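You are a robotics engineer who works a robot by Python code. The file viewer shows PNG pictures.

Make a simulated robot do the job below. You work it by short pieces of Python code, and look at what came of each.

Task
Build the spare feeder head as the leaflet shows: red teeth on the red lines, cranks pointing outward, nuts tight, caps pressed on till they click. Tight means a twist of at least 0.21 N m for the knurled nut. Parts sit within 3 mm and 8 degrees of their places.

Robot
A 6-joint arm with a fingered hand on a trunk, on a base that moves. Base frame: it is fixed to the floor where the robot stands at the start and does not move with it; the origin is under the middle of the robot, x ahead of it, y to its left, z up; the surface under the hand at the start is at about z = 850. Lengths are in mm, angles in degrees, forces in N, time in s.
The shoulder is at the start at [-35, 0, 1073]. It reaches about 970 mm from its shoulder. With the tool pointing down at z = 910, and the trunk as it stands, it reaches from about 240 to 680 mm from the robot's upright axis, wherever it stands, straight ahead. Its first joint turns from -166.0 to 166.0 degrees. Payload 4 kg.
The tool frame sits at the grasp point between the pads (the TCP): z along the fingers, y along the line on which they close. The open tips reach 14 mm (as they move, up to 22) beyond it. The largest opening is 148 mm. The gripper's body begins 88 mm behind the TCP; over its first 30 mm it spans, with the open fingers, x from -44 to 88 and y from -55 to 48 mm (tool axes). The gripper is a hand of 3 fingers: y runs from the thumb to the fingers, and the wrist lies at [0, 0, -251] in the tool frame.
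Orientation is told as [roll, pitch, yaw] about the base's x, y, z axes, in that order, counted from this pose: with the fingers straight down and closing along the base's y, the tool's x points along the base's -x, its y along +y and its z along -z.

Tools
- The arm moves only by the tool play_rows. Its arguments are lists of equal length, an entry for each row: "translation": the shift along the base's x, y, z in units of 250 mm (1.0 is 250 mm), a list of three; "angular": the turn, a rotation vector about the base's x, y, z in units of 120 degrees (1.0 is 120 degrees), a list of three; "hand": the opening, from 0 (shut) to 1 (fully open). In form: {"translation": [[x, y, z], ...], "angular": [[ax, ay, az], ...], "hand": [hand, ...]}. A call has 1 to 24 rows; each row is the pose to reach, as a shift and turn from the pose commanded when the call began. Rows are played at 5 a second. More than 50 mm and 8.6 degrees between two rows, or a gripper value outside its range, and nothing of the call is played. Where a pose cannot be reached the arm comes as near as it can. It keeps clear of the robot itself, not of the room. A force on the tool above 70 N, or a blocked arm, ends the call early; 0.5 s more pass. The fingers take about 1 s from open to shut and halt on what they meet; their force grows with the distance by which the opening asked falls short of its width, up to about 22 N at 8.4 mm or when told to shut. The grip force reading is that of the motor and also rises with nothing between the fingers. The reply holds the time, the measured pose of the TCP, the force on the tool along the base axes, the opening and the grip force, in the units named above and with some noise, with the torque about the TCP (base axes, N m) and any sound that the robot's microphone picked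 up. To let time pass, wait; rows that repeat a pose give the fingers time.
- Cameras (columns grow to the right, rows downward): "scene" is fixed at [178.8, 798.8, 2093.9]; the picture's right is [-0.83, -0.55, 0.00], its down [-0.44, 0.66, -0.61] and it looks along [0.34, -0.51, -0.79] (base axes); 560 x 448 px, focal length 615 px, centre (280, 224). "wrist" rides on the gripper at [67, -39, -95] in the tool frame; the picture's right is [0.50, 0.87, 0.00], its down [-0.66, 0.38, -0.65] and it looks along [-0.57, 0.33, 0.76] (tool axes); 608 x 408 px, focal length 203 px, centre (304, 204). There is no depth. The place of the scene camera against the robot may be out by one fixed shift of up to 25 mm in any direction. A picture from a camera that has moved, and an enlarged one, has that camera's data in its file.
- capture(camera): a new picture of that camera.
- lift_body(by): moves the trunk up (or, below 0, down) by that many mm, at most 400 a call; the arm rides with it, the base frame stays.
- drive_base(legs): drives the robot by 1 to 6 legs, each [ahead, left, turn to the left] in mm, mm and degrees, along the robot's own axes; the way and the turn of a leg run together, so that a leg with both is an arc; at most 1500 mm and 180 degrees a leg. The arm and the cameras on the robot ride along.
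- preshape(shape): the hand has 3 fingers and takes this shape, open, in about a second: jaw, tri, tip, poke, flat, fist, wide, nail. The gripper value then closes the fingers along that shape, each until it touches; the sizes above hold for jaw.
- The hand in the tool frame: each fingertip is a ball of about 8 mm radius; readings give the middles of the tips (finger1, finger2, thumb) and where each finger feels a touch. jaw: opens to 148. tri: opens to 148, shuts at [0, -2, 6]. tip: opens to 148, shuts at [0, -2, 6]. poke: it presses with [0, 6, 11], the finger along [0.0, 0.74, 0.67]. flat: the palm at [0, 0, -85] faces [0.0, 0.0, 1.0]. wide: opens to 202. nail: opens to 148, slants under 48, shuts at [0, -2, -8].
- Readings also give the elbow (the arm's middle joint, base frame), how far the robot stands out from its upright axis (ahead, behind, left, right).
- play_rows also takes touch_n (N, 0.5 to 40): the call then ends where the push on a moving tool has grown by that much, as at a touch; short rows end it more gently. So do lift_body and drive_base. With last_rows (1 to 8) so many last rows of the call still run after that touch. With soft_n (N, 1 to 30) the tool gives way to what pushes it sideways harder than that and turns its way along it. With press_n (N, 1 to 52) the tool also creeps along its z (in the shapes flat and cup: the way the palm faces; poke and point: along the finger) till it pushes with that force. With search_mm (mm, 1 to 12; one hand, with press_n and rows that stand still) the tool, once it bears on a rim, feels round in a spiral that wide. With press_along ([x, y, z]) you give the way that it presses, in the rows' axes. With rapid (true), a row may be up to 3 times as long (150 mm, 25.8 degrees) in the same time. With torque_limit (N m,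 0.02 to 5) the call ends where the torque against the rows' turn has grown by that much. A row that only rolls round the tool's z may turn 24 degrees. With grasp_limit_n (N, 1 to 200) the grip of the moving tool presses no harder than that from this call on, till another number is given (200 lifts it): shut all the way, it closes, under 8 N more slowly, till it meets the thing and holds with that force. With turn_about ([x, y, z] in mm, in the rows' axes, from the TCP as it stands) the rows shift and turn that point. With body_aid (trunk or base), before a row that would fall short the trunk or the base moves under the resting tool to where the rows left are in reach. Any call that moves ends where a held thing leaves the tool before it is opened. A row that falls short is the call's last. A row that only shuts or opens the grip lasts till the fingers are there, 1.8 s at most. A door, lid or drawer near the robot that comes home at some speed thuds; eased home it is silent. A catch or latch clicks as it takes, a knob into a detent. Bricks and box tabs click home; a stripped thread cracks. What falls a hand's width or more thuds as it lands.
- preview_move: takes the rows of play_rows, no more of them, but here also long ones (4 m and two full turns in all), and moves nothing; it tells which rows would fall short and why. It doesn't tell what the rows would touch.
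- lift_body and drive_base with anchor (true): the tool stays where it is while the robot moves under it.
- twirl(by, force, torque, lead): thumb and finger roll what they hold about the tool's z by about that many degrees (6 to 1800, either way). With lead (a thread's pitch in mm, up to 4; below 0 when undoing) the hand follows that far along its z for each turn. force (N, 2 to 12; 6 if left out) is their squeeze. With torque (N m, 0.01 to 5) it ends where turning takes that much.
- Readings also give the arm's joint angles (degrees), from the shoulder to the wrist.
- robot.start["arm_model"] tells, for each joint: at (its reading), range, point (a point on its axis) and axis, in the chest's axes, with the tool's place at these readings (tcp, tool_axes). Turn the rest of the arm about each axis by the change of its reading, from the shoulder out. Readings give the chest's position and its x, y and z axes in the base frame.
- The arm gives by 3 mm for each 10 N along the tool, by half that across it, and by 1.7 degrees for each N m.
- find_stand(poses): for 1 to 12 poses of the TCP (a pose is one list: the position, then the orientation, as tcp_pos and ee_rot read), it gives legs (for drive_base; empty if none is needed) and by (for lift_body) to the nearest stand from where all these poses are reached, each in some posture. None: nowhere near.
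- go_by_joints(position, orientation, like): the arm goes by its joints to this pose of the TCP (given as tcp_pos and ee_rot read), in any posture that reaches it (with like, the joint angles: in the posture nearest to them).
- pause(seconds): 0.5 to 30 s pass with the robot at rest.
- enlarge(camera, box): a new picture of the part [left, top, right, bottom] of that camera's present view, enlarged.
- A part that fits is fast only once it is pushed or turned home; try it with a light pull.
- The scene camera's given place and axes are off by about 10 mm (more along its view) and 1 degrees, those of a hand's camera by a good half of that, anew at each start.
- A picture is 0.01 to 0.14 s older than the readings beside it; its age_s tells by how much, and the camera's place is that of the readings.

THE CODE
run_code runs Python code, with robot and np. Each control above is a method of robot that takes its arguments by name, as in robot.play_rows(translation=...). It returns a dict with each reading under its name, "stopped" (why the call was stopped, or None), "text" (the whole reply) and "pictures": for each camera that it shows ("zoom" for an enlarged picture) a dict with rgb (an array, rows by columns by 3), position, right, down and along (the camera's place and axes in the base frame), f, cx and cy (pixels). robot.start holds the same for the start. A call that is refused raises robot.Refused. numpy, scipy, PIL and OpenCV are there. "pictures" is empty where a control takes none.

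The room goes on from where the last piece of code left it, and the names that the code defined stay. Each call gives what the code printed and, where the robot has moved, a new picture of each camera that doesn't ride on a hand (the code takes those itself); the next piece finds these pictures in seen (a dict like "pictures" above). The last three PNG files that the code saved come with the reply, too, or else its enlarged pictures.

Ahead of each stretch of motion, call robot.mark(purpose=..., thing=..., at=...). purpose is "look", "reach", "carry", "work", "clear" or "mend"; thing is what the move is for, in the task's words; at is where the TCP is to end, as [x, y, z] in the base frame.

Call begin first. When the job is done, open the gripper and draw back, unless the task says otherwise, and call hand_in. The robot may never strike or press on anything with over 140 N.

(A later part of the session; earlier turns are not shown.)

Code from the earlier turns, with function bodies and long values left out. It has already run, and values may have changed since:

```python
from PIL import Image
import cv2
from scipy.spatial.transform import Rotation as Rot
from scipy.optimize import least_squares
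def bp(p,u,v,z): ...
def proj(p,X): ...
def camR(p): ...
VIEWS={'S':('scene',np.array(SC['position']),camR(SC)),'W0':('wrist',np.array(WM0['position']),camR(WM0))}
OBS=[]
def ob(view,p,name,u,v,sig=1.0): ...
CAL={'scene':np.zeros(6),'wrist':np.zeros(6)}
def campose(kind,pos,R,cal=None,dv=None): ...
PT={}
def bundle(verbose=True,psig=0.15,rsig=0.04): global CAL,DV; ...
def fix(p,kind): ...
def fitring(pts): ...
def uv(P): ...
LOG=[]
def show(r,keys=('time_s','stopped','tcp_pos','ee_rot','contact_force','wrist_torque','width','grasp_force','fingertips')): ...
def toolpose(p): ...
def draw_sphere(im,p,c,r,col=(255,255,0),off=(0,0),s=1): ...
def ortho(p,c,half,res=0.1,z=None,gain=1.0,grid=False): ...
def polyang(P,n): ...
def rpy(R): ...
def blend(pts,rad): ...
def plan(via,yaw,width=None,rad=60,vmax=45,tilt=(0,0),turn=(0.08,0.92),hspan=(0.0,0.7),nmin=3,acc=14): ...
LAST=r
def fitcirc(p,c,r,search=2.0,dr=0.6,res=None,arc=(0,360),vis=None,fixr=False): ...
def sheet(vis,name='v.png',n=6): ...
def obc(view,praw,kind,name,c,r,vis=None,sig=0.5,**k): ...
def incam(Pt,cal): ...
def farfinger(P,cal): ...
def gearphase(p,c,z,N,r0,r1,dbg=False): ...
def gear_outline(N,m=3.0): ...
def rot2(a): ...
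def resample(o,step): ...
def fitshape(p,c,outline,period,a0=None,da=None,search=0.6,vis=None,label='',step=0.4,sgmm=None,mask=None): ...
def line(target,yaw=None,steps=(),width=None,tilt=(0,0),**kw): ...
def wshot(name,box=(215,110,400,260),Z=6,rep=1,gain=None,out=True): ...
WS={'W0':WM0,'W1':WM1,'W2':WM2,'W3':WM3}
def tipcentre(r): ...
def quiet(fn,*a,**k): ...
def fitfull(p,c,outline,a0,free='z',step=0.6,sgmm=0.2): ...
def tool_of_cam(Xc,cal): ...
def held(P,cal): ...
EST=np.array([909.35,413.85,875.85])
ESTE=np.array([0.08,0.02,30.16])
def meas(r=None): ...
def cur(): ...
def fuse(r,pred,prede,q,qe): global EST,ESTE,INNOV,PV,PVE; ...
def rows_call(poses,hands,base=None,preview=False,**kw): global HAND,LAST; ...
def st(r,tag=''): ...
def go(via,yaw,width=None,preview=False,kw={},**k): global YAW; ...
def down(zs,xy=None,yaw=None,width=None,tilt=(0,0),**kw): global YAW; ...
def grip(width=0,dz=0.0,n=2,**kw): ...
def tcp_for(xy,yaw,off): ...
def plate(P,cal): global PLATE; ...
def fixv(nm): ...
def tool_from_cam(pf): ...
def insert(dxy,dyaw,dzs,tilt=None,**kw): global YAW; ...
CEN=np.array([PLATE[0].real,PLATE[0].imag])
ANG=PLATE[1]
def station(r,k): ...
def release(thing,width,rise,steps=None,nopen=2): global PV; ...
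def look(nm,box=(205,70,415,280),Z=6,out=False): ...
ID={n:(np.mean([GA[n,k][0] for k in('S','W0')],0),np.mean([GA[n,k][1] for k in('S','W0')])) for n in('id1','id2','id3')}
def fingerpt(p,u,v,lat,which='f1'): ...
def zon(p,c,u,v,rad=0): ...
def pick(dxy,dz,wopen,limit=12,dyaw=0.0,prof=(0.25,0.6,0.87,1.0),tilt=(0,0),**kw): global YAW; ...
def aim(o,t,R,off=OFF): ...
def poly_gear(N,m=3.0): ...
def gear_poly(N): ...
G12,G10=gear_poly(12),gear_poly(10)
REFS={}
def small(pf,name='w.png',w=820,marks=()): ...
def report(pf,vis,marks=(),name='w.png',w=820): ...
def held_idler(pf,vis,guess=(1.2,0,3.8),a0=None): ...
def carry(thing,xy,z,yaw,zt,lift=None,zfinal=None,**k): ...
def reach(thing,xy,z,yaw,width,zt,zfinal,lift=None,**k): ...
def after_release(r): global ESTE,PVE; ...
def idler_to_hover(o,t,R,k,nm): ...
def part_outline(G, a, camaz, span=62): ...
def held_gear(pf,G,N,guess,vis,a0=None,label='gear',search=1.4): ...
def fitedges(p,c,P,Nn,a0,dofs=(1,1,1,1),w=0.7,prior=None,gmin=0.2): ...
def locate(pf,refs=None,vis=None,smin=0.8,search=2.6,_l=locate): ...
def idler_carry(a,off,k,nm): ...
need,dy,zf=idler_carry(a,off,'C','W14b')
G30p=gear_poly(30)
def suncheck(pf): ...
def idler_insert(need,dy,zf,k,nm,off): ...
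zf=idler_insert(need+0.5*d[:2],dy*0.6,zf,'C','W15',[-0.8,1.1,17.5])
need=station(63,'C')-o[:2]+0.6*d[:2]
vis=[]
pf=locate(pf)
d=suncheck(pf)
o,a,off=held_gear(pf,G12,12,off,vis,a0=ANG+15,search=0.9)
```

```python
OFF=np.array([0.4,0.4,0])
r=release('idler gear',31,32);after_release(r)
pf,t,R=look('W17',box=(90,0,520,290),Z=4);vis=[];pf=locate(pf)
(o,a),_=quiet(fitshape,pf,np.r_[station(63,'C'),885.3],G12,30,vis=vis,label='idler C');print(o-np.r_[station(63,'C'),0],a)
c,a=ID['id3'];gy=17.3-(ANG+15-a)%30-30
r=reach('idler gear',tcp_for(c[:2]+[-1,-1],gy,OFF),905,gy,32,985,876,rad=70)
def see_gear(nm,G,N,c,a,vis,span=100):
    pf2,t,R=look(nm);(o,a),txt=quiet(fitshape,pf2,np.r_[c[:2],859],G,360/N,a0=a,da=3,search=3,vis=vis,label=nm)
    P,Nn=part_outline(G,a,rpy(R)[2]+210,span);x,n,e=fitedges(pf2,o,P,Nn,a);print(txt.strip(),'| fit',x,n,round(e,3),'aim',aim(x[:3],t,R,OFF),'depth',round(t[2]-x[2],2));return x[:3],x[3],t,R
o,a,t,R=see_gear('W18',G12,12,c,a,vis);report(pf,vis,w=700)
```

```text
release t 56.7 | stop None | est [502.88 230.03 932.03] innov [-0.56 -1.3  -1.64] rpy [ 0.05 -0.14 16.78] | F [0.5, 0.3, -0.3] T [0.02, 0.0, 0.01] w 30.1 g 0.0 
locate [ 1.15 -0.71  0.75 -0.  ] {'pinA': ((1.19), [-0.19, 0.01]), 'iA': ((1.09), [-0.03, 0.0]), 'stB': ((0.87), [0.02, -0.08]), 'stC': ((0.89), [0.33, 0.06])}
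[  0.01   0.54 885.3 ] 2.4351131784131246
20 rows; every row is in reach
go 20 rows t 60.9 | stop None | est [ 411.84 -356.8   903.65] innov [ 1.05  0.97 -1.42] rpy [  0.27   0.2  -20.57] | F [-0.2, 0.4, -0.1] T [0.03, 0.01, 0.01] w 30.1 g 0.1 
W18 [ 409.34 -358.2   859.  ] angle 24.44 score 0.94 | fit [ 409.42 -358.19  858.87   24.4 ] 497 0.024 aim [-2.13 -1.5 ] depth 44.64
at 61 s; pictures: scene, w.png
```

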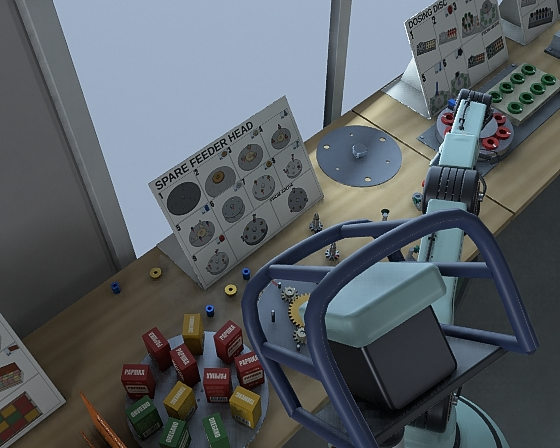

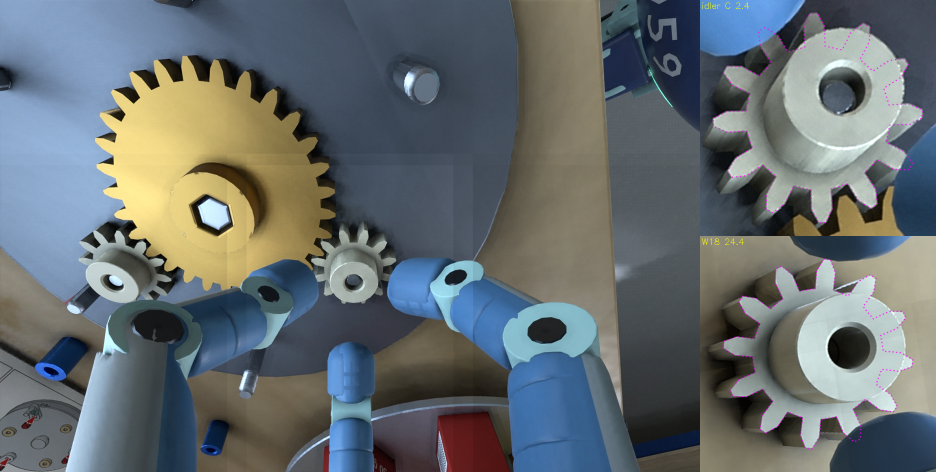

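```python
def addview(nm,refs):
    p=WS[nm];VIEWS[nm]=('wrist',np.array(p['position']),camR(p));pf,_=quiet(locate,fix(p,'wrist'))
    for n in refs:
        X,rr=REFS[n];o,_,s=fitcirc(pf,X,rr,search=1.0,fixr=True)
        if s>0.8: ob(nm,p,n,*proj(pf,o),0.7)
for nm,refs in dict(W10=['pinC','iC','stA','stC','sunhub'],W11=['pinC','iC','stA','stC','sunhub'],W14b=['stB','sunhub','pinA','stC'],W15=['stB','sunhub','pinA','stC'],W16=['pinA','pinC','stB','stC','sunhub'],W17=['pinA','stB','stC','sunhub']).items(): addview(nm,refs)
OBS[:]=[o for o in OBS if not(o[0]=='W2' and o[1]=='nutB')]
bundle(False,psig=0.9,rsig=0.06);plate(PT,CAL);print(PLATE,PT['stA'],PT['pinA'],PT['iA'],PT['sunhub'])
for k,v in DV.items(): print(k,camR(WS[k])@v[:3],v[3:])
Image.fromarray(np.zeros((8,8,3),np.uint8)).save('w.png')
```

```text
cal {'scene': array([-1.03, -1.09, -5.06,  0.88, -0.05,  0.56]), 'wrist': array([-2.76, -2.88,  0.24, -0.29,  0.38, -0.29])} rms 0.3856974289763276 
sd [2.63 2.19 1.35 0.09 0.12 0.12 0.4  0.46 0.42 0.06 0.11 0.12]
(np.complex128(522.7578784412391+170.7917039427628j), np.float64(-12.574993729747884), np.float64(83.61605564777936)) [547.8   91.   919.49] [616.46 149.89 894.43] [584.25 157.07 894.41] [522.85 170.54 898.33]
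W0 [-0.07  1.02  0.02] [0.02 0.05 0.03]
W1 [-0.35  0.47 -1.88] [-0.01  0.07 -0.04]
W2 [-0.05 -0.04 -0.06] [0. 0. 0.]
W3 [-0.32  0.38  0.13] [-0.    0.01  0.  ]
W4 [ 0.38 -0.35 -0.18] [ 0. -0.  0.]
W5 [ 0. -0.  0.] [0. 0. 0.]
W6 [0.67 0.08 0.08] [ 0.02  0.02 -0.  ]
W7 [ 0.44  1.05 -0.3 ] [-0.03 -0.04 -0.02]
W10 [-1.07 -0.38 -0.34] [ 0.01 -0.03  0.07]
W11 [-0.67  0.54  0.15] [-0.01  0.01 -0.01]
W14b [ 0.61 -0.39  1.21] [-0.01 -0.04  0.03]
W15 [-0.06 -0.58  0.45] [-0.01 -0.01 -0.02]
W16 [ 0.46 -1.09 -0.06] [ 0.01 -0.02 -0.05]
W17 [ 0.05 -0.69  0.15] [ 0.   -0.01  0.  ]
at 61 s; pictures: w.png
```

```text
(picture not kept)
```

```python
CEN=np.array([PLATE[0].real,PLATE[0].imag]);ANG=PLATE[1];RST=PLATE[2];ZPIN=894.42;ZST=919.5
for k in 'ABC': REFS['pin'+k]=(np.r_[station(96,k),ZPIN],2.8);REFS['i'+k]=(np.r_[station(63,k),ZPIN],2.8)
for k in 'abc': REFS['st'+k.upper()]=(np.r_[station(RST,k),ZST],3.0)
REFS['sunhub']=(np.r_[CEN,898.3],16.0)
for nm,k in (('W12','A'),('W17','C')):
    pf=locate(fix(WS[nm],'wrist'),[n for n in REFS if n not in('iA','iC')]);suncheck(pf);P,Nn=part_outline(G12,2,227,110);print(fitedges(pf,np.r_[station(63,k),885.2],P,Nn,2)[0]-np.r_[station(63,k),0,0])
REFS.pop('iA');REFS.pop('iC')
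o,a,t,R=see_gear('W18',G12,12,o,a,[])
r=pick(aim(o,t,R,OFF),-(t[2]-o[2]-15.9),30)
pf,t,R=look('W19');vis=[];o,a,off=held_gear(pf,G12,12,(0.4,0.4,16),vis,search=1.8)
assert 15<r['width']<23 and off[2]<17.8
need,dy,zf=idler_carry(a,off,'B','W20')
```

```text
locate [-1.01  0.35  0.35 -0.04] {'stA': ((1.55), [-0.05, 0.04]), 'stC': ((1.26), [-0.03, 0.06]), 'sunhub': ((0.93), [0.11, -0.18])}
sun off [-0.06  0.15 -0.4  -0.03] 685 0.059
[ -0.2    0.09 885.14   1.81]
locate [ 0.12 -0.81  0.01  0.02] {'pinA': ((1.11), [-0.09, 0.01]), 'stB': ((0.89), [-0.0, -0.03]), 'stC': ((0.81), [0.09, 0.02])}
sun off [ 0.33 -0.18 -0.49  0.  ] 740 0.073
[ -0.21   0.29 885.39   2.57]
W18 [ 409.33 -358.37  859.  ] angle 24.56 score 0.95 | fit [ 409.33 -358.38  859.03   24.53] 498 0.026 aim [-2.22 -1.69] depth 44.49
pick t 63.1 | stop None | est [ 409.63 -358.84  875.66] innov [ 0.02 -0.68  1.15] rpy [ -0.28   0.01 -20.56] | F [0.5, 0.0, 0.4] T [-0.01, -0.02, -0.04] w 16.9 g 12.2 {'mean force': [-0.05, 0.09, -0.35], 'touch': [[8.9, 6.0, 5.9], [-9.5, 6.8, 6.6], [-0.5, -8.6, 4.1]]}
   >> mean force: [-0.05, 0.09, -0.35]
   tips [[13.3, 8.1, 6.2], [-13.9, 7.6, 6.5], [-0.1, -15.3, 4.7]] (array([-0.16,  0.27]), np.float64(15.571624189845135))
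  gear in tool [-0.15  0.64 15.96] rel angle 14.43 n 163 err 0.046
18 rows; every row is in reach
go 18 rows t 67.2 | stop None | est [478.15 122.48 925.88] innov [-2.2  -1.36 -1.49] rpy [-0.09  0.06 18.24] | F [-0.1, 0.1, -0.5] T [0.02, -0.02, -0.01] w 16.3 g 12.6 {'touch': [[9.1, 7.6, 5.6], [-9.5, 7.0, 7.0], [-0.7, -8.8, 4.9]]}
locate [ 1.73  1.05  0.3  -0.02] {'pinA': ((0.88), [-0.01, 0.01]), 'pinB': ((1.03), [0.0, -0.01])}
  gear in tool [-0.6   1.06 16.19] rel angle 13.53 n 170 err 0.046
need [0.98 0.16] 0.6221758633750465 face z 909.7481911049937
at 67 s; pictures: scene, w.png
```

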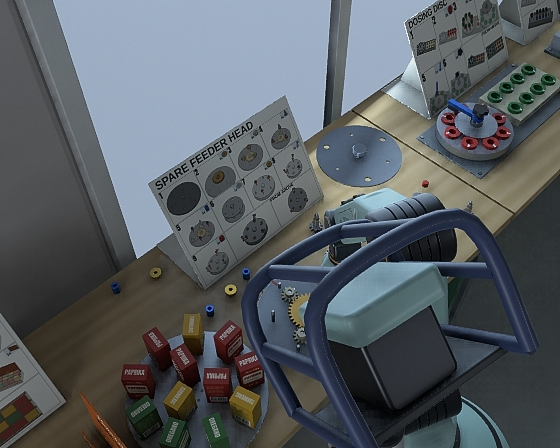

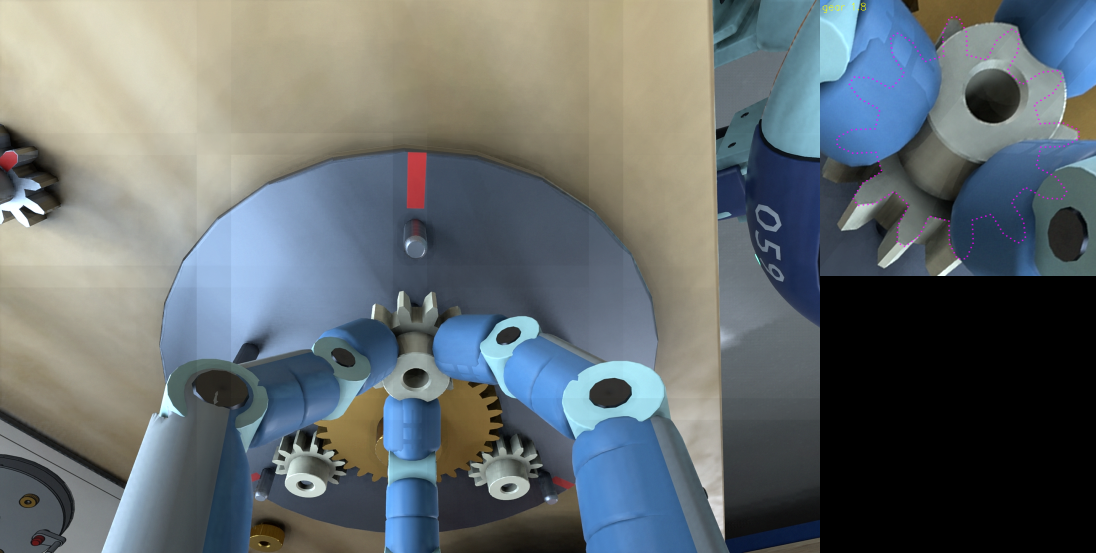

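```python
REFS.pop('iB',None)
def idler_insert(need,dy,zf,k,nm,off):
    h=zf-885.3;st_=np.array([1.5,2,1.5,1.5,2,3,2.5,1.5,1.5,2,2,2,1.5,1,1,1,1,1.0]);st_[:2]+=(h-25)/2
    r=insert(need,dy,st_,tilt=(0,0),touch_n=6)
    pf,t,R=look(nm,box=(90,0,520,290),Z=5);vis=[];pf=locate(pf);o,a,off=held_gear(pf,G12,12,off,vis,a0=ANG+15,search=0.9)
    print('left',station(63,k)-o[:2],(ANG+15-a+15)%30-15,'face z',o[2]);report(pf,vis,w=700);return o[2]
zf=idler_insert(need,dy,zf,'B','W21',[-0.5,1.0,16.2])
```

```text
insert t 71.5 | stop stopped in row 18: the force on the tool changed by as much as was asked; the commanded pose now lies on the row's line, as far along as the tool got | est [480.61 123.11 900.74] innov [1.51 0.67 3.8 ] rpy [-0.11  0.04 18.73] | F [-0.3, 0.5, 1.5] T [0.04, 0.01, -0.01] w 15.9 g 12.0 {'touch': [[9.4, 7.6, 6.4], [-11.1, 6.7, 7.1], [0.2, -9.3, 4.9]]}
locate [0. 0. 0. 0.] {}
  gear in tool [-0.14  1.29 15.69] rel angle 13.39 n 169 err 0.047
left [0.03 0.49] 0.2894981138366983 face z 884.9561838051077
at 71 s; pictures: scene, w.png
```

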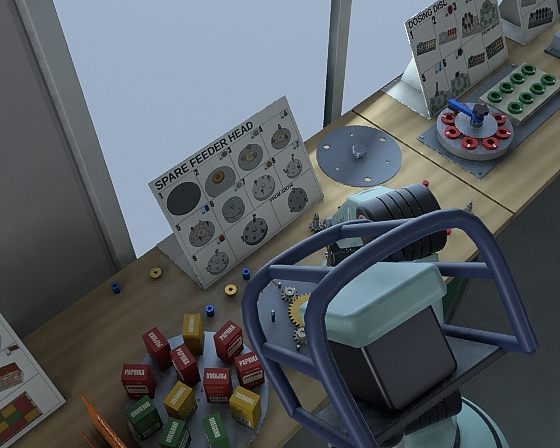

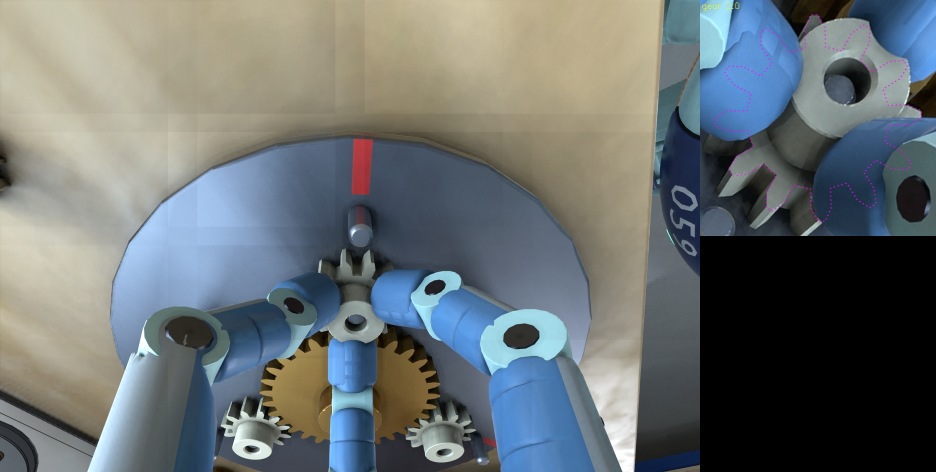

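```python
r=release('idler gear',31,32);after_release(r)
pf,t,R=look('W22',box=(90,0,520,290),Z=4);vis=[];pf=locate(pf)
(o,a),_=quiet(fitshape,pf,np.r_[station(63,'B'),885.3],G12,30,vis=vis,label='idler B');print(o-np.r_[station(63,'B'),0],a)
SP={'sp1':(np.array([647.7,-67.8]),-30.2),'sp2':(np.array([567.6,-14.2]),167.35),'sp3':(np.array([336.2,-315.5]),66.8)}
OUT={'A':ANG,'B':ANG-120,'C':ANG+120}
wrap=lambda x,p=360:(x+p/2)%p-p/2
c,a=SP['sp2'];gy=ANG-30-wrap(OUT['B']-a);print(gy)
OFF=np.array([0.0,0.5,0])
r=reach('spindle gear',tcp_for(c,gy,OFF),930,gy,30,975,886)
o,a,t,R=see_gear('W23',G10,10,c,a,vis);report(fix(WS['W23'],'wrist'),vis,w=600)
```

```text
release t 73.7 | stop None | est [481.12 123.65 933.5 ] innov [0.65 0.71 0.97] rpy [-0.09 -0.02 18.67] | F [1.0, -0.7, -0.6] T [0.0, 0.04, 0.0] w 32.2 g 0.1 
locate [0. 0. 0. 0.] {}
[  0.82   1.02 885.3 ] 2.165010459949581
-102.65
22 rows; every row is in reach
go 22 rows t 78.3 | stop None | est [567.12 -14.   929.13] innov [ 0.01  0.13 -1.23] rpy [  -0.05   -0.15 -102.37] | F [0.7, 0.2, -0.1] T [-0.01, 0.03, -0.03] w 31.5 g 0.0 
W23 [568.46 -13.99 859.  ] angle 167.41 score 0.91 | fit [568.54 -14.16 858.62 167.54] 409 0.026 aim [ 0.65 -0.06] depth 70.24
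at 78 s; pictures: scene, w.png
```

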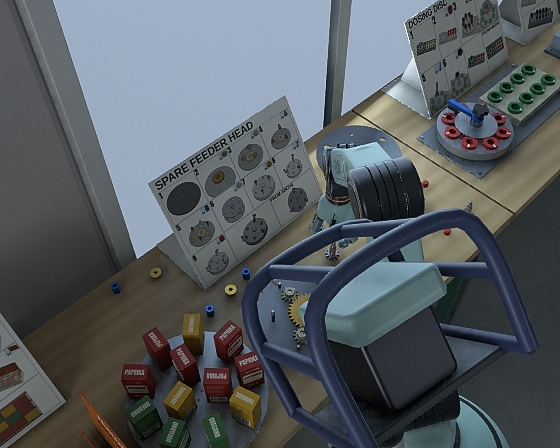

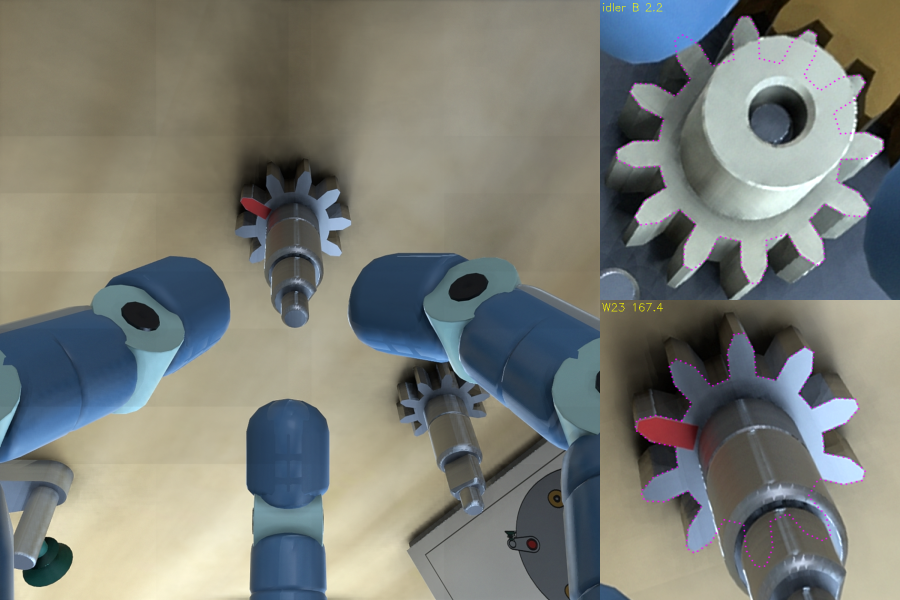

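```python
def held_spindle(pf,vis,a0,guess=(0,0.5,26),da=16,search=1.5):
    t,R=tool_from_cam(pf);camaz=rpy(R)[2]+210
    (o,a),_=quiet(fitshape,pf,t+R@np.array(guess),G10,36,search=search,vis=vis,label='spindle',a0=a0,da=da)
    P,Nn=part_outline(G10,a,camaz,70);x,n,e=fitedges(pf,o,P,Nn,a)
    tip,rr,s=fitcirc(pf,x[:3]+[0,0,HTIP],2.9,search=2,dr=0.3)
    print('  spindle face in tool',R.T@(x[:3]-t),'angle',round(x[3],2),'n',n,'err',round(e,3),'| tip in tool',R.T@(tip-t),round(rr,2),round(s,2));return x[:3],x[3],R.T@(x[:3]-t),tip
pf=fix(WS['W23'],'wrist')
for h in (47,48,49): print(h,fitcirc(pf,o+[0,0,h],2.9,search=2,dr=0.3),o)
HTIP=48.0
r=pick(aim(o,t,R,OFF),-(t[2]-o[2]-26),26,limit=15,prof=(0.18,0.45,0.72,0.91,1.0))
pf,t,R=look('W24');vis=[];o,a,off,tip=held_spindle(pf,vis,a);report(pf,vis,w=700)
```

```text
47 (array([568.73, -14.79, 905.62]), np.float64(2.57139374854943), np.float64(0.8440753116233135)) [568.54 -14.16 858.62]
48 (array([568.5 , -14.13, 906.62]), np.float64(2.545089961960864), np.float64(0.8723780253184674)) [568.54 -14.16 858.62]
49 (array([568.25, -13.47, 907.62]), np.float64(2.523167509251798), np.float64(0.9043495289258613)) [568.54 -14.16 858.62]
pick t 81.0 | stop None | est [568.18 -14.48 885.08] innov [ 0.85 -0.86  0.4 ] rpy [   0.09    0.08 -102.55] | F [-0.2, 0.6, -0.5] T [-0.01, -0.02, 0.01] w 13.5 g 15.4 {'mean force': [-0.16, 0.27, 0.3], 'touch': [[6.1, 5.2, 5.1], [-7.8, 5.0, 5.2], [-0.2, -6.7, 5.8]]}
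   >> mean force: [-0.16, 0.27, 0.3]
   tips [[10.4, 7.6, 5.1], [-11.8, 7.2, 4.6], [0.2, -12.0, 4.4]] (array([-0.58,  0.86]), np.float64(12.884899115154619))
  spindle face in tool [-0.45  0.17 25.44] angle 166.28 n 230 err 0.032 | tip in tool [ -0.53   0.18 -22.56] 2.6 0.88
at 81 s; pictures: scene, w.png
```

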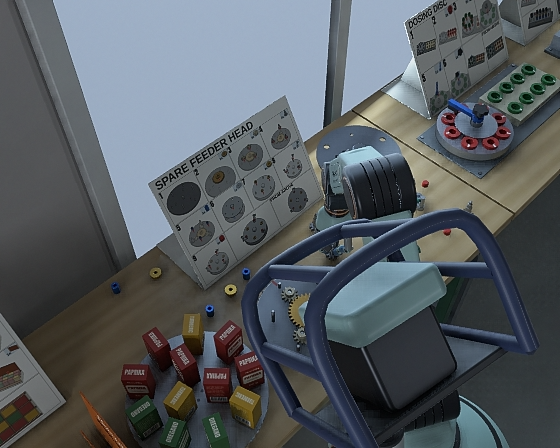

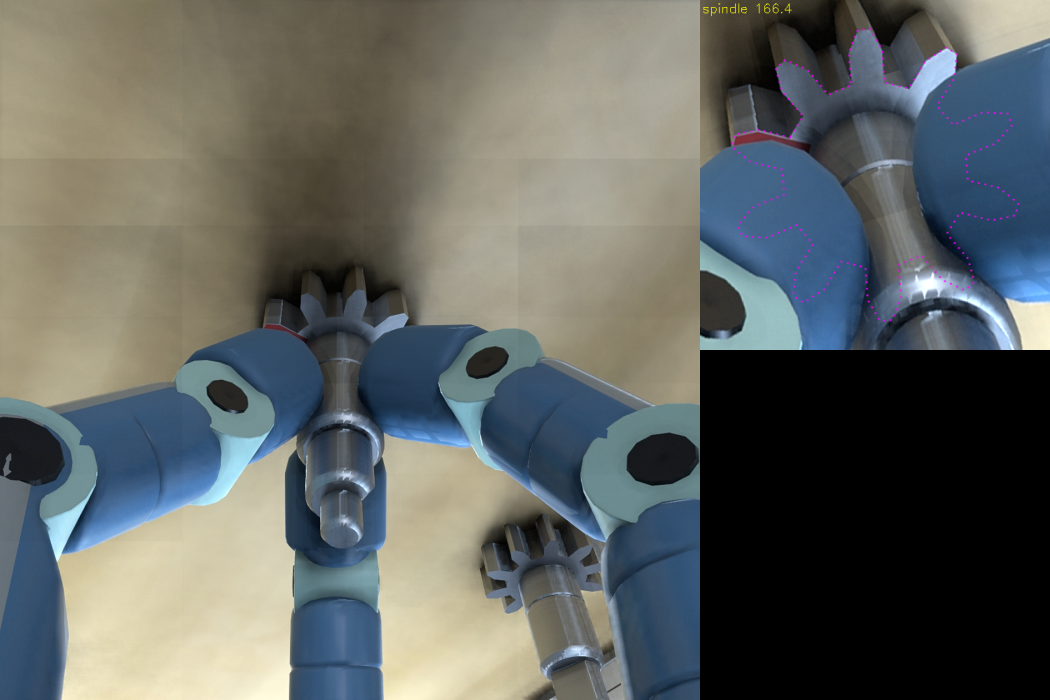

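```python
GREFS={'sun':(np.r_[CEN,885.1],G30p,12,ANG,0.9)}
for k in 'ABC': GREFS['idler'+k]=(np.r_[station(63,k),885.2],G12,30,ANG+15,0.4)
def occluded(pf,X,w,extra=()):
    t,R=tool_from_cam(pf);segs=list(extra)
    for a in np.radians([30,150,270]):
        e=np.array([np.cos(a),np.sin(a),0]);pts=[t+R@(e*r_+[0,0,z]) for r_,z in((w/2+7,6),(w/2+22,-11),(0.33*w+42,-41),(38,-90))]
        segs+=[(pts[i],pts[i+1],13) for i in range(3)]
    o=pf['position'];d=X-o;L=np.linalg.norm(d);d=d/L
    for a,b,r_ in segs:
        S=a+np.outer(np.linspace(0,1,15),b-a);s=np.clip((S-o)@d,0,L)
        if (np.linalg.norm(S-o-np.outer(s,d),axis=1)<r_).any(): return True
    return False
def locate(pf,refs=None,grefs=None,vis=None,smin=0.62,search=3.0,w=None,extra=()):
    H,W=pf['rgb'].shape[:2];got=[];w=LAST['width'] if w is None else w;angs={}
    def inside(X,m):
        if (X-pf['position'])@pf['along']<30: return False
        q=proj(pf,[X+[a*m,b*m,0] for a in(-1,1) for b in(-1,1)]);return not(q.min()<0 or q[:,0].max()>W or q[:,1].max()>H)
    for n in (REFS if refs is None else refs):
        X,rr=REFS[n]
        if not inside(X,rr+0.5) or occluded(pf,X,w,extra): continue
        v=[];o,_,s=fitcirc(pf,X,rr,search=search,fixr=True,vis=v)
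        if s>=smin: got.append((n,X,proj(pf,o),s,o-X,v[0],0.1 if n[:2] in('st','pi') else 0.15))
    for n in (GREFS if grefs is None else grefs):
        X,G,per,a0,step=GREFS[n]
        if not inside(X,5): continue
        P,Nn=resample(G,step);Q=np.c_[P@rot2(a0).T+X[:2],np.full(len(P),X[2])];q=proj(pf,Q)
        ok=(q.min(1)>3)&(q[:,0]<W-3)&(q[:,1]<H-3);oc=np.array([occluded(pf,x,w,extra) for x in Q[::6]]);ok&=~np.repeat(oc,6)[:len(ok)]
        if ok.mean()<0.35: continue
        v=[];(o,a),txt=quiet(fitshape,pf,X,G,per,a0=a0,da=(0.01 if n=='sun' else 2),search=search*0.8,vis=v,step=step*1.5,label=n)
        x,nn,e=fitedges(pf,o,P[ok],Nn[ok],a,dofs=(1,1,0,1));angs[n]=round(x[3]-a0,2)
        if e<0.09: got.append((n,X,proj(pf,x[:3]),1.0,x[:3]-X,cv2.resize(v[0],(250,250)),0.15))
    if len(got)>2:
        D=np.array([g[4][:2] for g in got]);S=np.array([g[3] for g in got]);sup=[(S*(np.linalg.norm(D-d,axis=1)<1.0)).sum() for d in D]
        d0=D[int(np.argmax(sup))];got=[g for g in got if np.linalg.norm(g[4][:2]-d0)<1.4]
    def mk(x):
        q=dict(pf);Rz=Rot.from_euler('z',x[3],degrees=True).as_matrix();q.update(position=pf['position']+x[:3],right=Rz@pf['right'],down=Rz@pf['down'],along=Rz@pf['along']);return q
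    def f(x):
        q=mk(x);return np.concatenate([(bp(q,*g[2],g[1][2])-g[1])[:2]/g[6] for g in got]+[x[:2]/3,[x[2]/0.9,x[3]/0.1]])
    s=least_squares(f,np.zeros(4),loss='soft_l1');q=mk(s.x)
    print('locate',s.x,{g[0]:np.round((bp(q,*g[2],g[1][2])-g[1])[:2],2).tolist() for g in got},{k:float(v) for k,v in angs.items()})
    q['nref']=len(got)
    if vis is not None:
        for g in got: cv2.putText(g[5],g[0],(3,36),0,0.55,(255,255,0),1);vis.append(g[5])
    return q
def spindle_carry(a,off,k,nm):
    yaw=ESTE[2]+wrap(OUT[k]-a);xy=tcp_for(station(96,k),yaw,off);REFS.pop('pin'+k,None)
    r=carry('spindle gear',xy,910+off[2],yaw,1005,zfinal=885.3+off[2])
    pf,t,R=look(nm,box=(90,0,520,290),Z=5);vis=[];pf=locate(pf);o,a,off,tip=held_spindle(pf,vis,OUT[k],off,da=3,search=0.9)
    bot=o+(o-tip)*10/48;need=station(96,k)-bot[:2];print('need',need,wrap(OUT[k]-a),'face z',o[2]);report(pf,vis);return need,wrap(OUT[k]-a),o[2],off
need,dy,zf,off=spindle_carry(a,off,'B','W25')
```

```text
14 rows; every row is in reach
go 14 rows t 84.2 | stop None | est [457.16 100.68 935.82] innov [-0.3   0.6   0.55] rpy [  0.07   0.12 -41.6 ] | F [0.1, -0.5, -0.6] T [-0.03, -0.01, 0.02] w 13.5 g 15.0 {'touch': [[7.5, 4.8, 4.5], [-7.5, 5.0, 5.0], [0.1, -7.1, 4.5]]}
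locate [ 1.75 -0.32 -0.74 -0.11] {'pinA': [0.0, 0.0], 'stB': [-0.0, -0.08], 'idlerC': [-0.0, 0.3]} {'sun': 0.04, 'idlerA': 0.11, 'idlerC': 0.27}
  spindle face in tool [-0.67  0.37 25.88] angle -132.23 n 228 err 0.03 | tip in tool [ -0.53   0.44 -22.12] 2.65 1.19
need [-1.36 -0.47] -0.3417427961346675 face z 909.356958794962
at 84 s; pictures: scene, w.png
```

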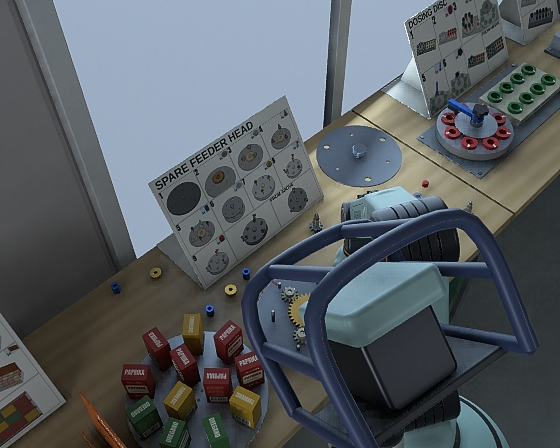

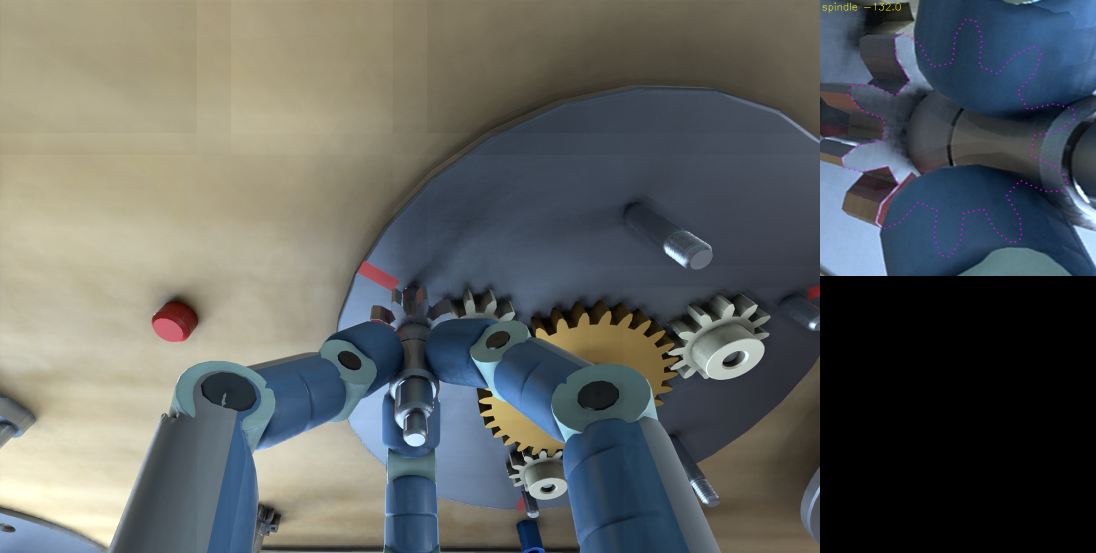

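```python
pf=locate(fix(WS['W25'],'wrist'))
P,Nn=part_outline(G12,ANG+15,160,50);x,n,e=fitedges(pf,np.r_[station(63,'B'),885.2],P,Nn,ANG+15,dofs=(1,1,0,0),w=0.9);d=x[:2]-station(63,'B');print('idler B off',d,n,e)
assert np.abs(d).max()<0.8
def spindle_insert(need,dy,zf,k,nm,off):
    h=zf-885.3;st_=np.array([1.5,1.5,1.5,1.5,2,3,2.5,1.5,1.5,2,2,2,1.5,1,1,1,1,1.0]);st_[:2]+=(h-24.5)/2
    r=insert(need,dy,st_,tilt=(0,0),touch_n=6)
    pf,t,R=look(nm,box=(90,0,520,290),Z=5);vis=[];pf=locate(pf);o,a,off,tip=held_spindle(pf,vis,OUT[k],off,da=3,search=0.9)
    print('left',station(96,k)-o[:2],wrap(OUT[k]-a),'face z',o[2]);report(pf,vis,w=700);return o[2]
zf=spindle_insert(need+0.5*d,dy,zf,'B','W26',off)
```

```text
locate [ 1.75 -0.32 -0.74 -0.11] {'pinA': [0.0, 0.0], 'stB': [-0.0, -0.08], 'idlerC': [-0.0, 0.3]} {'sun': 0.04, 'idlerA': 0.11, 'idlerC': 0.27}
idler B off [0.34 0.47] 217 0.04783918350857516
insert t 88.5 | stop stopped in row 18: the force on the tool changed by as much as was asked; the commanded pose now lies on the row's line, as far along as the tool got | est [456.14 100.3  910.03] innov [ 0.18 -0.19  2.77] rpy [  0.04   0.25 -41.71] | F [-0.3, 0.5, 0.9] T [-0.01, 0.03, 0.01] w 13.0 g 15.0 {'touch': [[6.5, 4.9, 4.7], [-7.6, 4.7, 4.9], [-0.4, -6.6, 4.2]]}
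locate [ 1.45 -0.15  0.03 -0.03] {'stB': [-0.01, -0.04], 'sun': [0.36, -0.07], 'idlerA': [-0.14, -0.0], 'idlerC': [-0.01, 0.52]} {'sun': -0.0, 'idlerA': -0.45, 'idlerC': 0.18}
  spindle face in tool [-0.42  0.37 25.35] angle -131.89 n 232 err 0.033 | tip in tool [ -0.22   0.3  -22.65] 2.63 1.24
left [0.1  0.29] -0.6811341355344211 face z 884.7723063101695
at 88 s; pictures: scene, w.png
```

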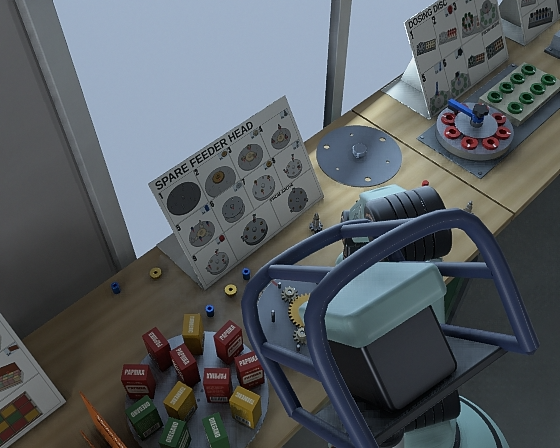

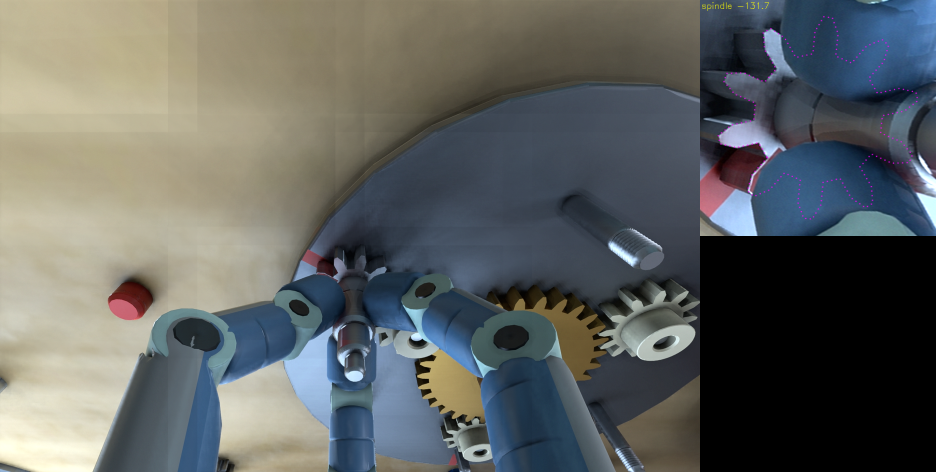

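```python
def placed_spindle(k,nm,vis):
    pf,t,R=look(nm,box=(90,0,520,290),Z=4);pf=locate(pf)
    (o,a),_=quiet(fitshape,pf,np.r_[station(96,k),885.2],G10,36,a0=OUT[k],da=8,vis=vis,label='spindle '+k);print('placed',k,o-np.r_[station(96,k),0],'tooth off line by',round(wrap(a-OUT[k]),2))
    REFS['tip'+k]=(np.r_[station(96,k),933.1],2.6);return pf
OFF=np.array([-0.4,0.35,0])
def spindle_fetch(n,k,nm,vis):
    c,a=SP[n];gy=ANG-30-wrap(OUT[k]-a)
    r=reach('spindle gear',tcp_for(c,gy,OFF),930,gy,30,990,886,rad=60)
    o,a,t,R=see_gear(nm+'a',G10,10,c,a,vis)
    assert np.abs(aim(o,t,R,OFF)).max()<4 and abs(t[2]-o[2]-70)<4
    r=pick(aim(o,t,R,OFF),-(t[2]-o[2]-26),26,limit=15,prof=(0.18,0.45,0.72,0.91,1.0))
    pf,t,R=look(nm+'b');o,a,off,tip=held_spindle(pf,vis,a);assert 10<r['width']<17
    return a,off
r=release('spindle gear',28,46,steps=[0.08,0.3,0.6,0.87,1.0]);after_release(r)
vis=[];pf=placed_spindle('B','W27',vis)
a,off=spindle_fetch('sp3','C','W28',vis);report(pf,vis,name='w0.png',w=600)
need,dy,zf,off=spindle_carry(a,off,'C','W29')
```

```text
release t 91.0 | stop None | est [456.03 100.92 956.49] innov [-0.14  0.79  0.58] rpy [  0.04   0.12 -41.78] | F [-0.5, 0.5, -0.9] T [-0.01, -0.04, 0.0] w 30.1 g 0.1 
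locate [ 2.05 -0.51 -0.55  0.  ] {'pinA': [0.0, -0.06], 'pinC': [0.03, 0.0], 'stB': [-0.04, -0.07], 'idlerB': [0.19, 0.19], 'idlerC': [-0.13, 0.29]} {'sun': -0.03, 'idlerA': -0.82, 'idlerB': -0.44, 'idlerC': 0.08}
placed B [ -0.39  -0.07 885.2 ] tooth off line by 0.89
15 rows; every row is in reach
go 15 rows t 94.3 | stop None | est [ 337.5  -314.31  928.46] innov [ 1.86  0.92 -1.69] rpy [ -0.04  -0.01 -83.3 ] | F [0.1, 0.3, 0.1] T [0.0, 0.01, 0.0] w 31.1 g 0.1 
W28a [ 336.99 -314.4   859.  ] angle 67.01 score 0.85 | fit [ 337.22 -314.72  858.17   67.01] 399 0.031 aim [-0.82 -0.51] depth 70.05
pick t 96.7 | stop None | est [ 336.22 -315.    884.52] innov [-0.85 -0.35  0.2 ] rpy [ -0.07  -0.03 -83.3 ] | F [-0.5, 0.0, 0.0] T [0.0, -0.03, -0.01] w 11.2 g 14.7 {'mean force': [0.23, -0.06, 0.31], 'touch': [[7.0, 4.2, 5.0], [-7.0, 4.5, 6.0], [-1.3, -6.5, 6.5]]}
   >> mean force: [0.23, -0.06, 0.31]
   tips [[12.3, 7.4, 5.2], [-11.6, 7.2, 6.2], [0.2, -11.7, 5.7]] (array([0.4 , 1.56]), np.float64(13.258731533660473))
  spindle face in tool [-0.4   0.63 26.19] angle 68.04 n 229 err 0.044 | tip in tool [ -0.75   0.59 -21.81] 2.61 1.28
21 rows; would fall short: row 15, 16, 17, 18, 19, 20, 21 (row 15: the arm would meet the robot's body; short by 35.0 mm and 2.0 degrees; another posture of the arm reaches the last pose; with body_aid the robot looks for a place from which the rows are in reach)
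Traceback (most recent call last):
  File "code53", line 18, in <module>
    need,dy,zf,off=spindle_carry(a,off,'C','W29')
                   ~~~~~~~~~~~~~^^^^^^^^^^^^^^^^^
  File "code51", line 48, in spindle_carry
    r=carry('spindle gear',xy,910+off[2],yaw,1005,zfinal=885.3+off[2])
  File "code35", line 52, in carry
    assert 'every row is in reach' in pr['text'],pr['text']
           ^^^^^^^^^^^^^^^^^^^^^^^^^^^^^^^^^^^^^
AssertionError: would fall short: row 15, 16, 17, 18, 19, 20, 21 (row 15: the arm would meet the robot's body; short by 35.0 mm and 2.0 degrees; another posture of the arm reaches the last pose; with body_aid the robot looks for a place from which the rows are in reach)
fingertips at the last pose, as now bent (base frame): [[488.0, 274.0, 933.0], [506.0, 258.0, 932.0], [484.0, 252.0, 931.0]]
at 97 s; pictures: scene, w0.png
```

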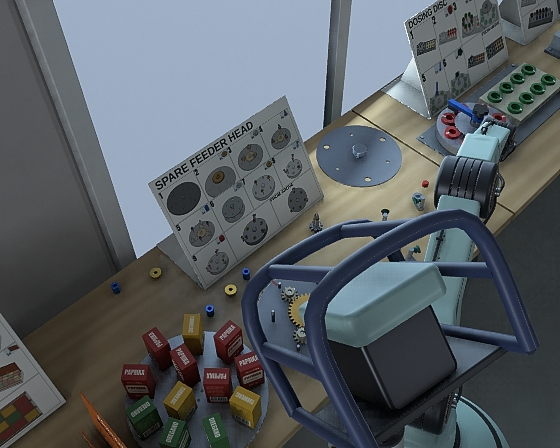

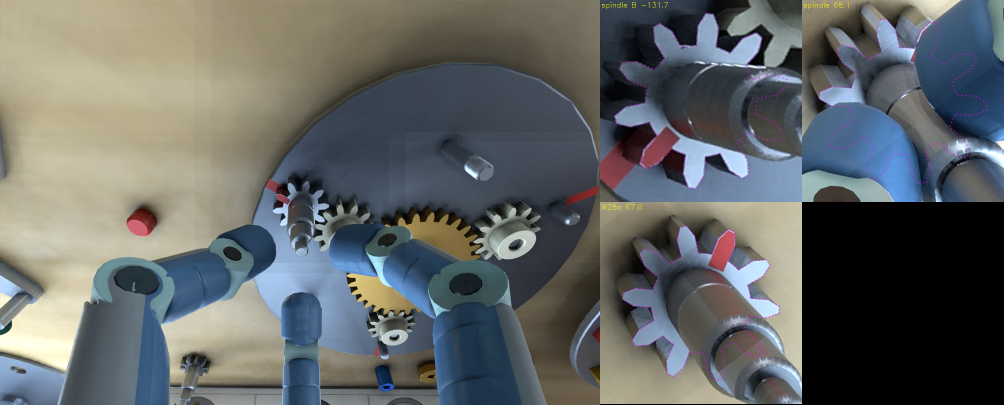

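```python
yaw=ESTE[2]+wrap(OUT['C']-a);xy=tcp_for(station(96,'C'),yaw,off);print(yaw,xy)
for zt in (985,965,950):
    via=[np.r_[EST[:2],975],[540,60,985],[530,200,zt],np.r_[xy,zt-5],np.r_[xy,911]]
    pr=go(via,yaw,preview=True,rad=50)
Image.fromarray(np.zeros((8,8,3),np.uint8)).save('w.png')
```

```text
-43.91622218981901 [493.29 262.21]
21 rows; every row is in reach
21 rows; every row is in reach
21 rows; every row is in reach
at 97 s; pictures: scene, w.png
```

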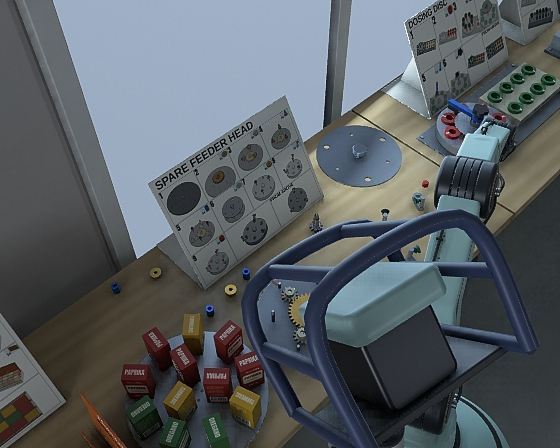

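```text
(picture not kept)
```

```python
def carry_via(thing,via,yaw,zfinal,**k):
    robot.mark(purpose='carry',thing=thing,at=[float(via[-1][0]),float(via[-1][1]),float(zfinal)]);k.setdefault('rad',45);k.setdefault('turn',(0.2,0.9))
    pr=go(via,yaw,preview=True,**k);assert 'every row is in reach' in pr['text'],pr['text']
    return go(via,yaw,**k)
def spindle_measure(k,nm,off):
    pf,t,R=look(nm,box=(90,0,520,290),Z=5);vis=[];pf=locate(pf);o,a,off,tip=held_spindle(pf,vis,OUT[k],off,da=3,search=0.9)
    bot=o+(o-tip)*10/48;need=station(96,k)-bot[:2];print('need',need,wrap(OUT[k]-a),'face z',o[2]);report(pf,vis);return need,wrap(OUT[k]-a),o[2],off
r=carry_via('spindle gear',[np.r_[EST[:2],975],[520,110,980],np.r_[xy,972],np.r_[xy,910+off[2]]],yaw,885.3+off[2],rad=55)
need,dy,zf,off=spindle_measure('C','W29',off)
```

```text
20 rows; every row is in reach
go 20 rows t 101.0 | stop None | est [492.43 261.82 937.39] innov [-0.9  -0.41  1.27] rpy [ -0.04   0.1  -44.05] | F [-0.4, -0.2, -1.6] T [0.02, 0.01, 0.01] w 11.9 g 15.0 {'touch': [[7.0, 4.5, 5.6], [-8.1, 5.4, 5.3], [-0.5, -7.4, 5.1]]}
locate [ 0.69 -1.6  -0.01  0.03] {'pinA': [-0.0, 0.03], 'stB': [-0.11, 0.1], 'sun': [0.14, -0.34], 'idlerA': [-0.06, -0.11], 'idlerB': [0.21, 0.0]} {'sun': -0.02, 'idlerA': -0.57, 'idlerB': -0.23}
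  spindle face in tool [-0.86  0.82 26.3 ] angle 108.44 n 214 err 0.032 | tip in tool [ -1.19   1.25 -21.7 ] 2.61 1.25
need [0.15 2.14] -1.0109923254507862 face z 910.9051113270098
at 101 s; pictures: scene, w.png
```

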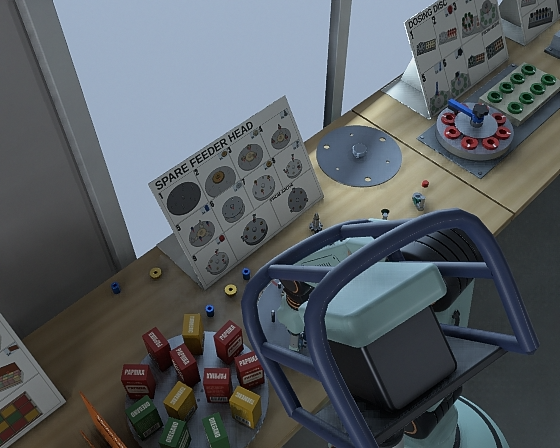

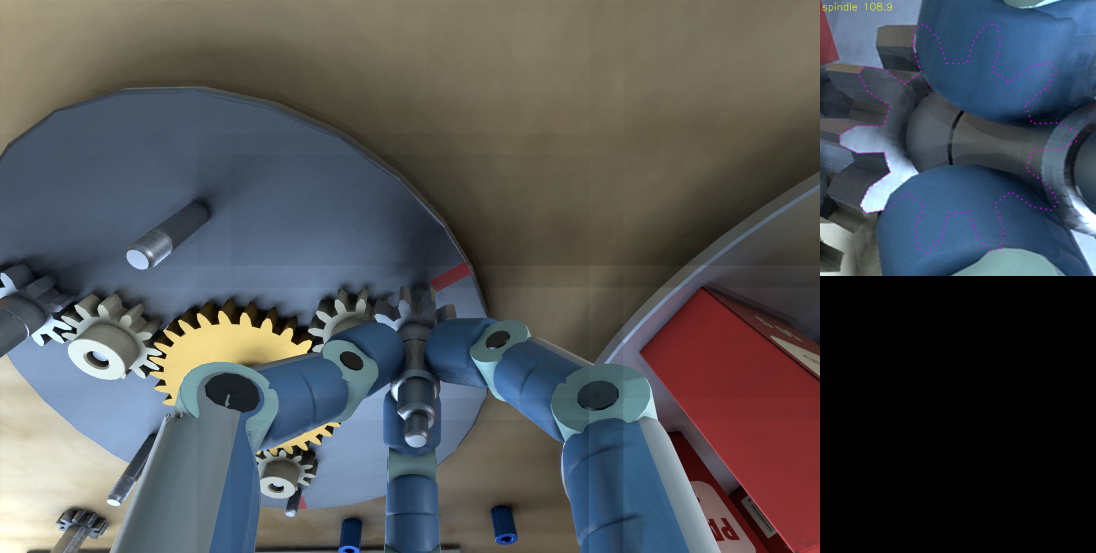

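```python
zf=spindle_insert(need,dy,zf,'C','W30',off)
```

```text
insert t 105.3 | stop stopped in row 18: the force on the tool changed by as much as was asked; the commanded pose now lies on the row's line, as far along as the tool got | est [493.01 263.61 910.79] innov [ 0.63 -0.35  3.5 ] rpy [  0.01   0.12 -44.87] | F [0.4, 0.2, 1.4] T [0.0, 0.0, 0.0] w 12.4 g 14.8 {'touch': [[7.4, 4.2, 5.4], [-7.5, 4.6, 5.2], [0.1, -6.0, 5.2]]}
locate [-0.5  -1.41 -0.27  0.01] {'stB': [-0.06, 0.04], 'idlerA': [-0.02, -0.08], 'idlerB': [0.32, -0.01]} {'sun': 0.06, 'idlerA': -0.59, 'idlerB': -0.2}
  spindle face in tool [-0.73  1.03 25.51] angle 107.15 n 228 err 0.037 | tip in tool [ -0.73   1.1  -22.49] 2.63 1.3
left [-0.05  0.18] 0.2767551252049998 face z 884.638759026809
at 105 s; pictures: scene, w.png
```

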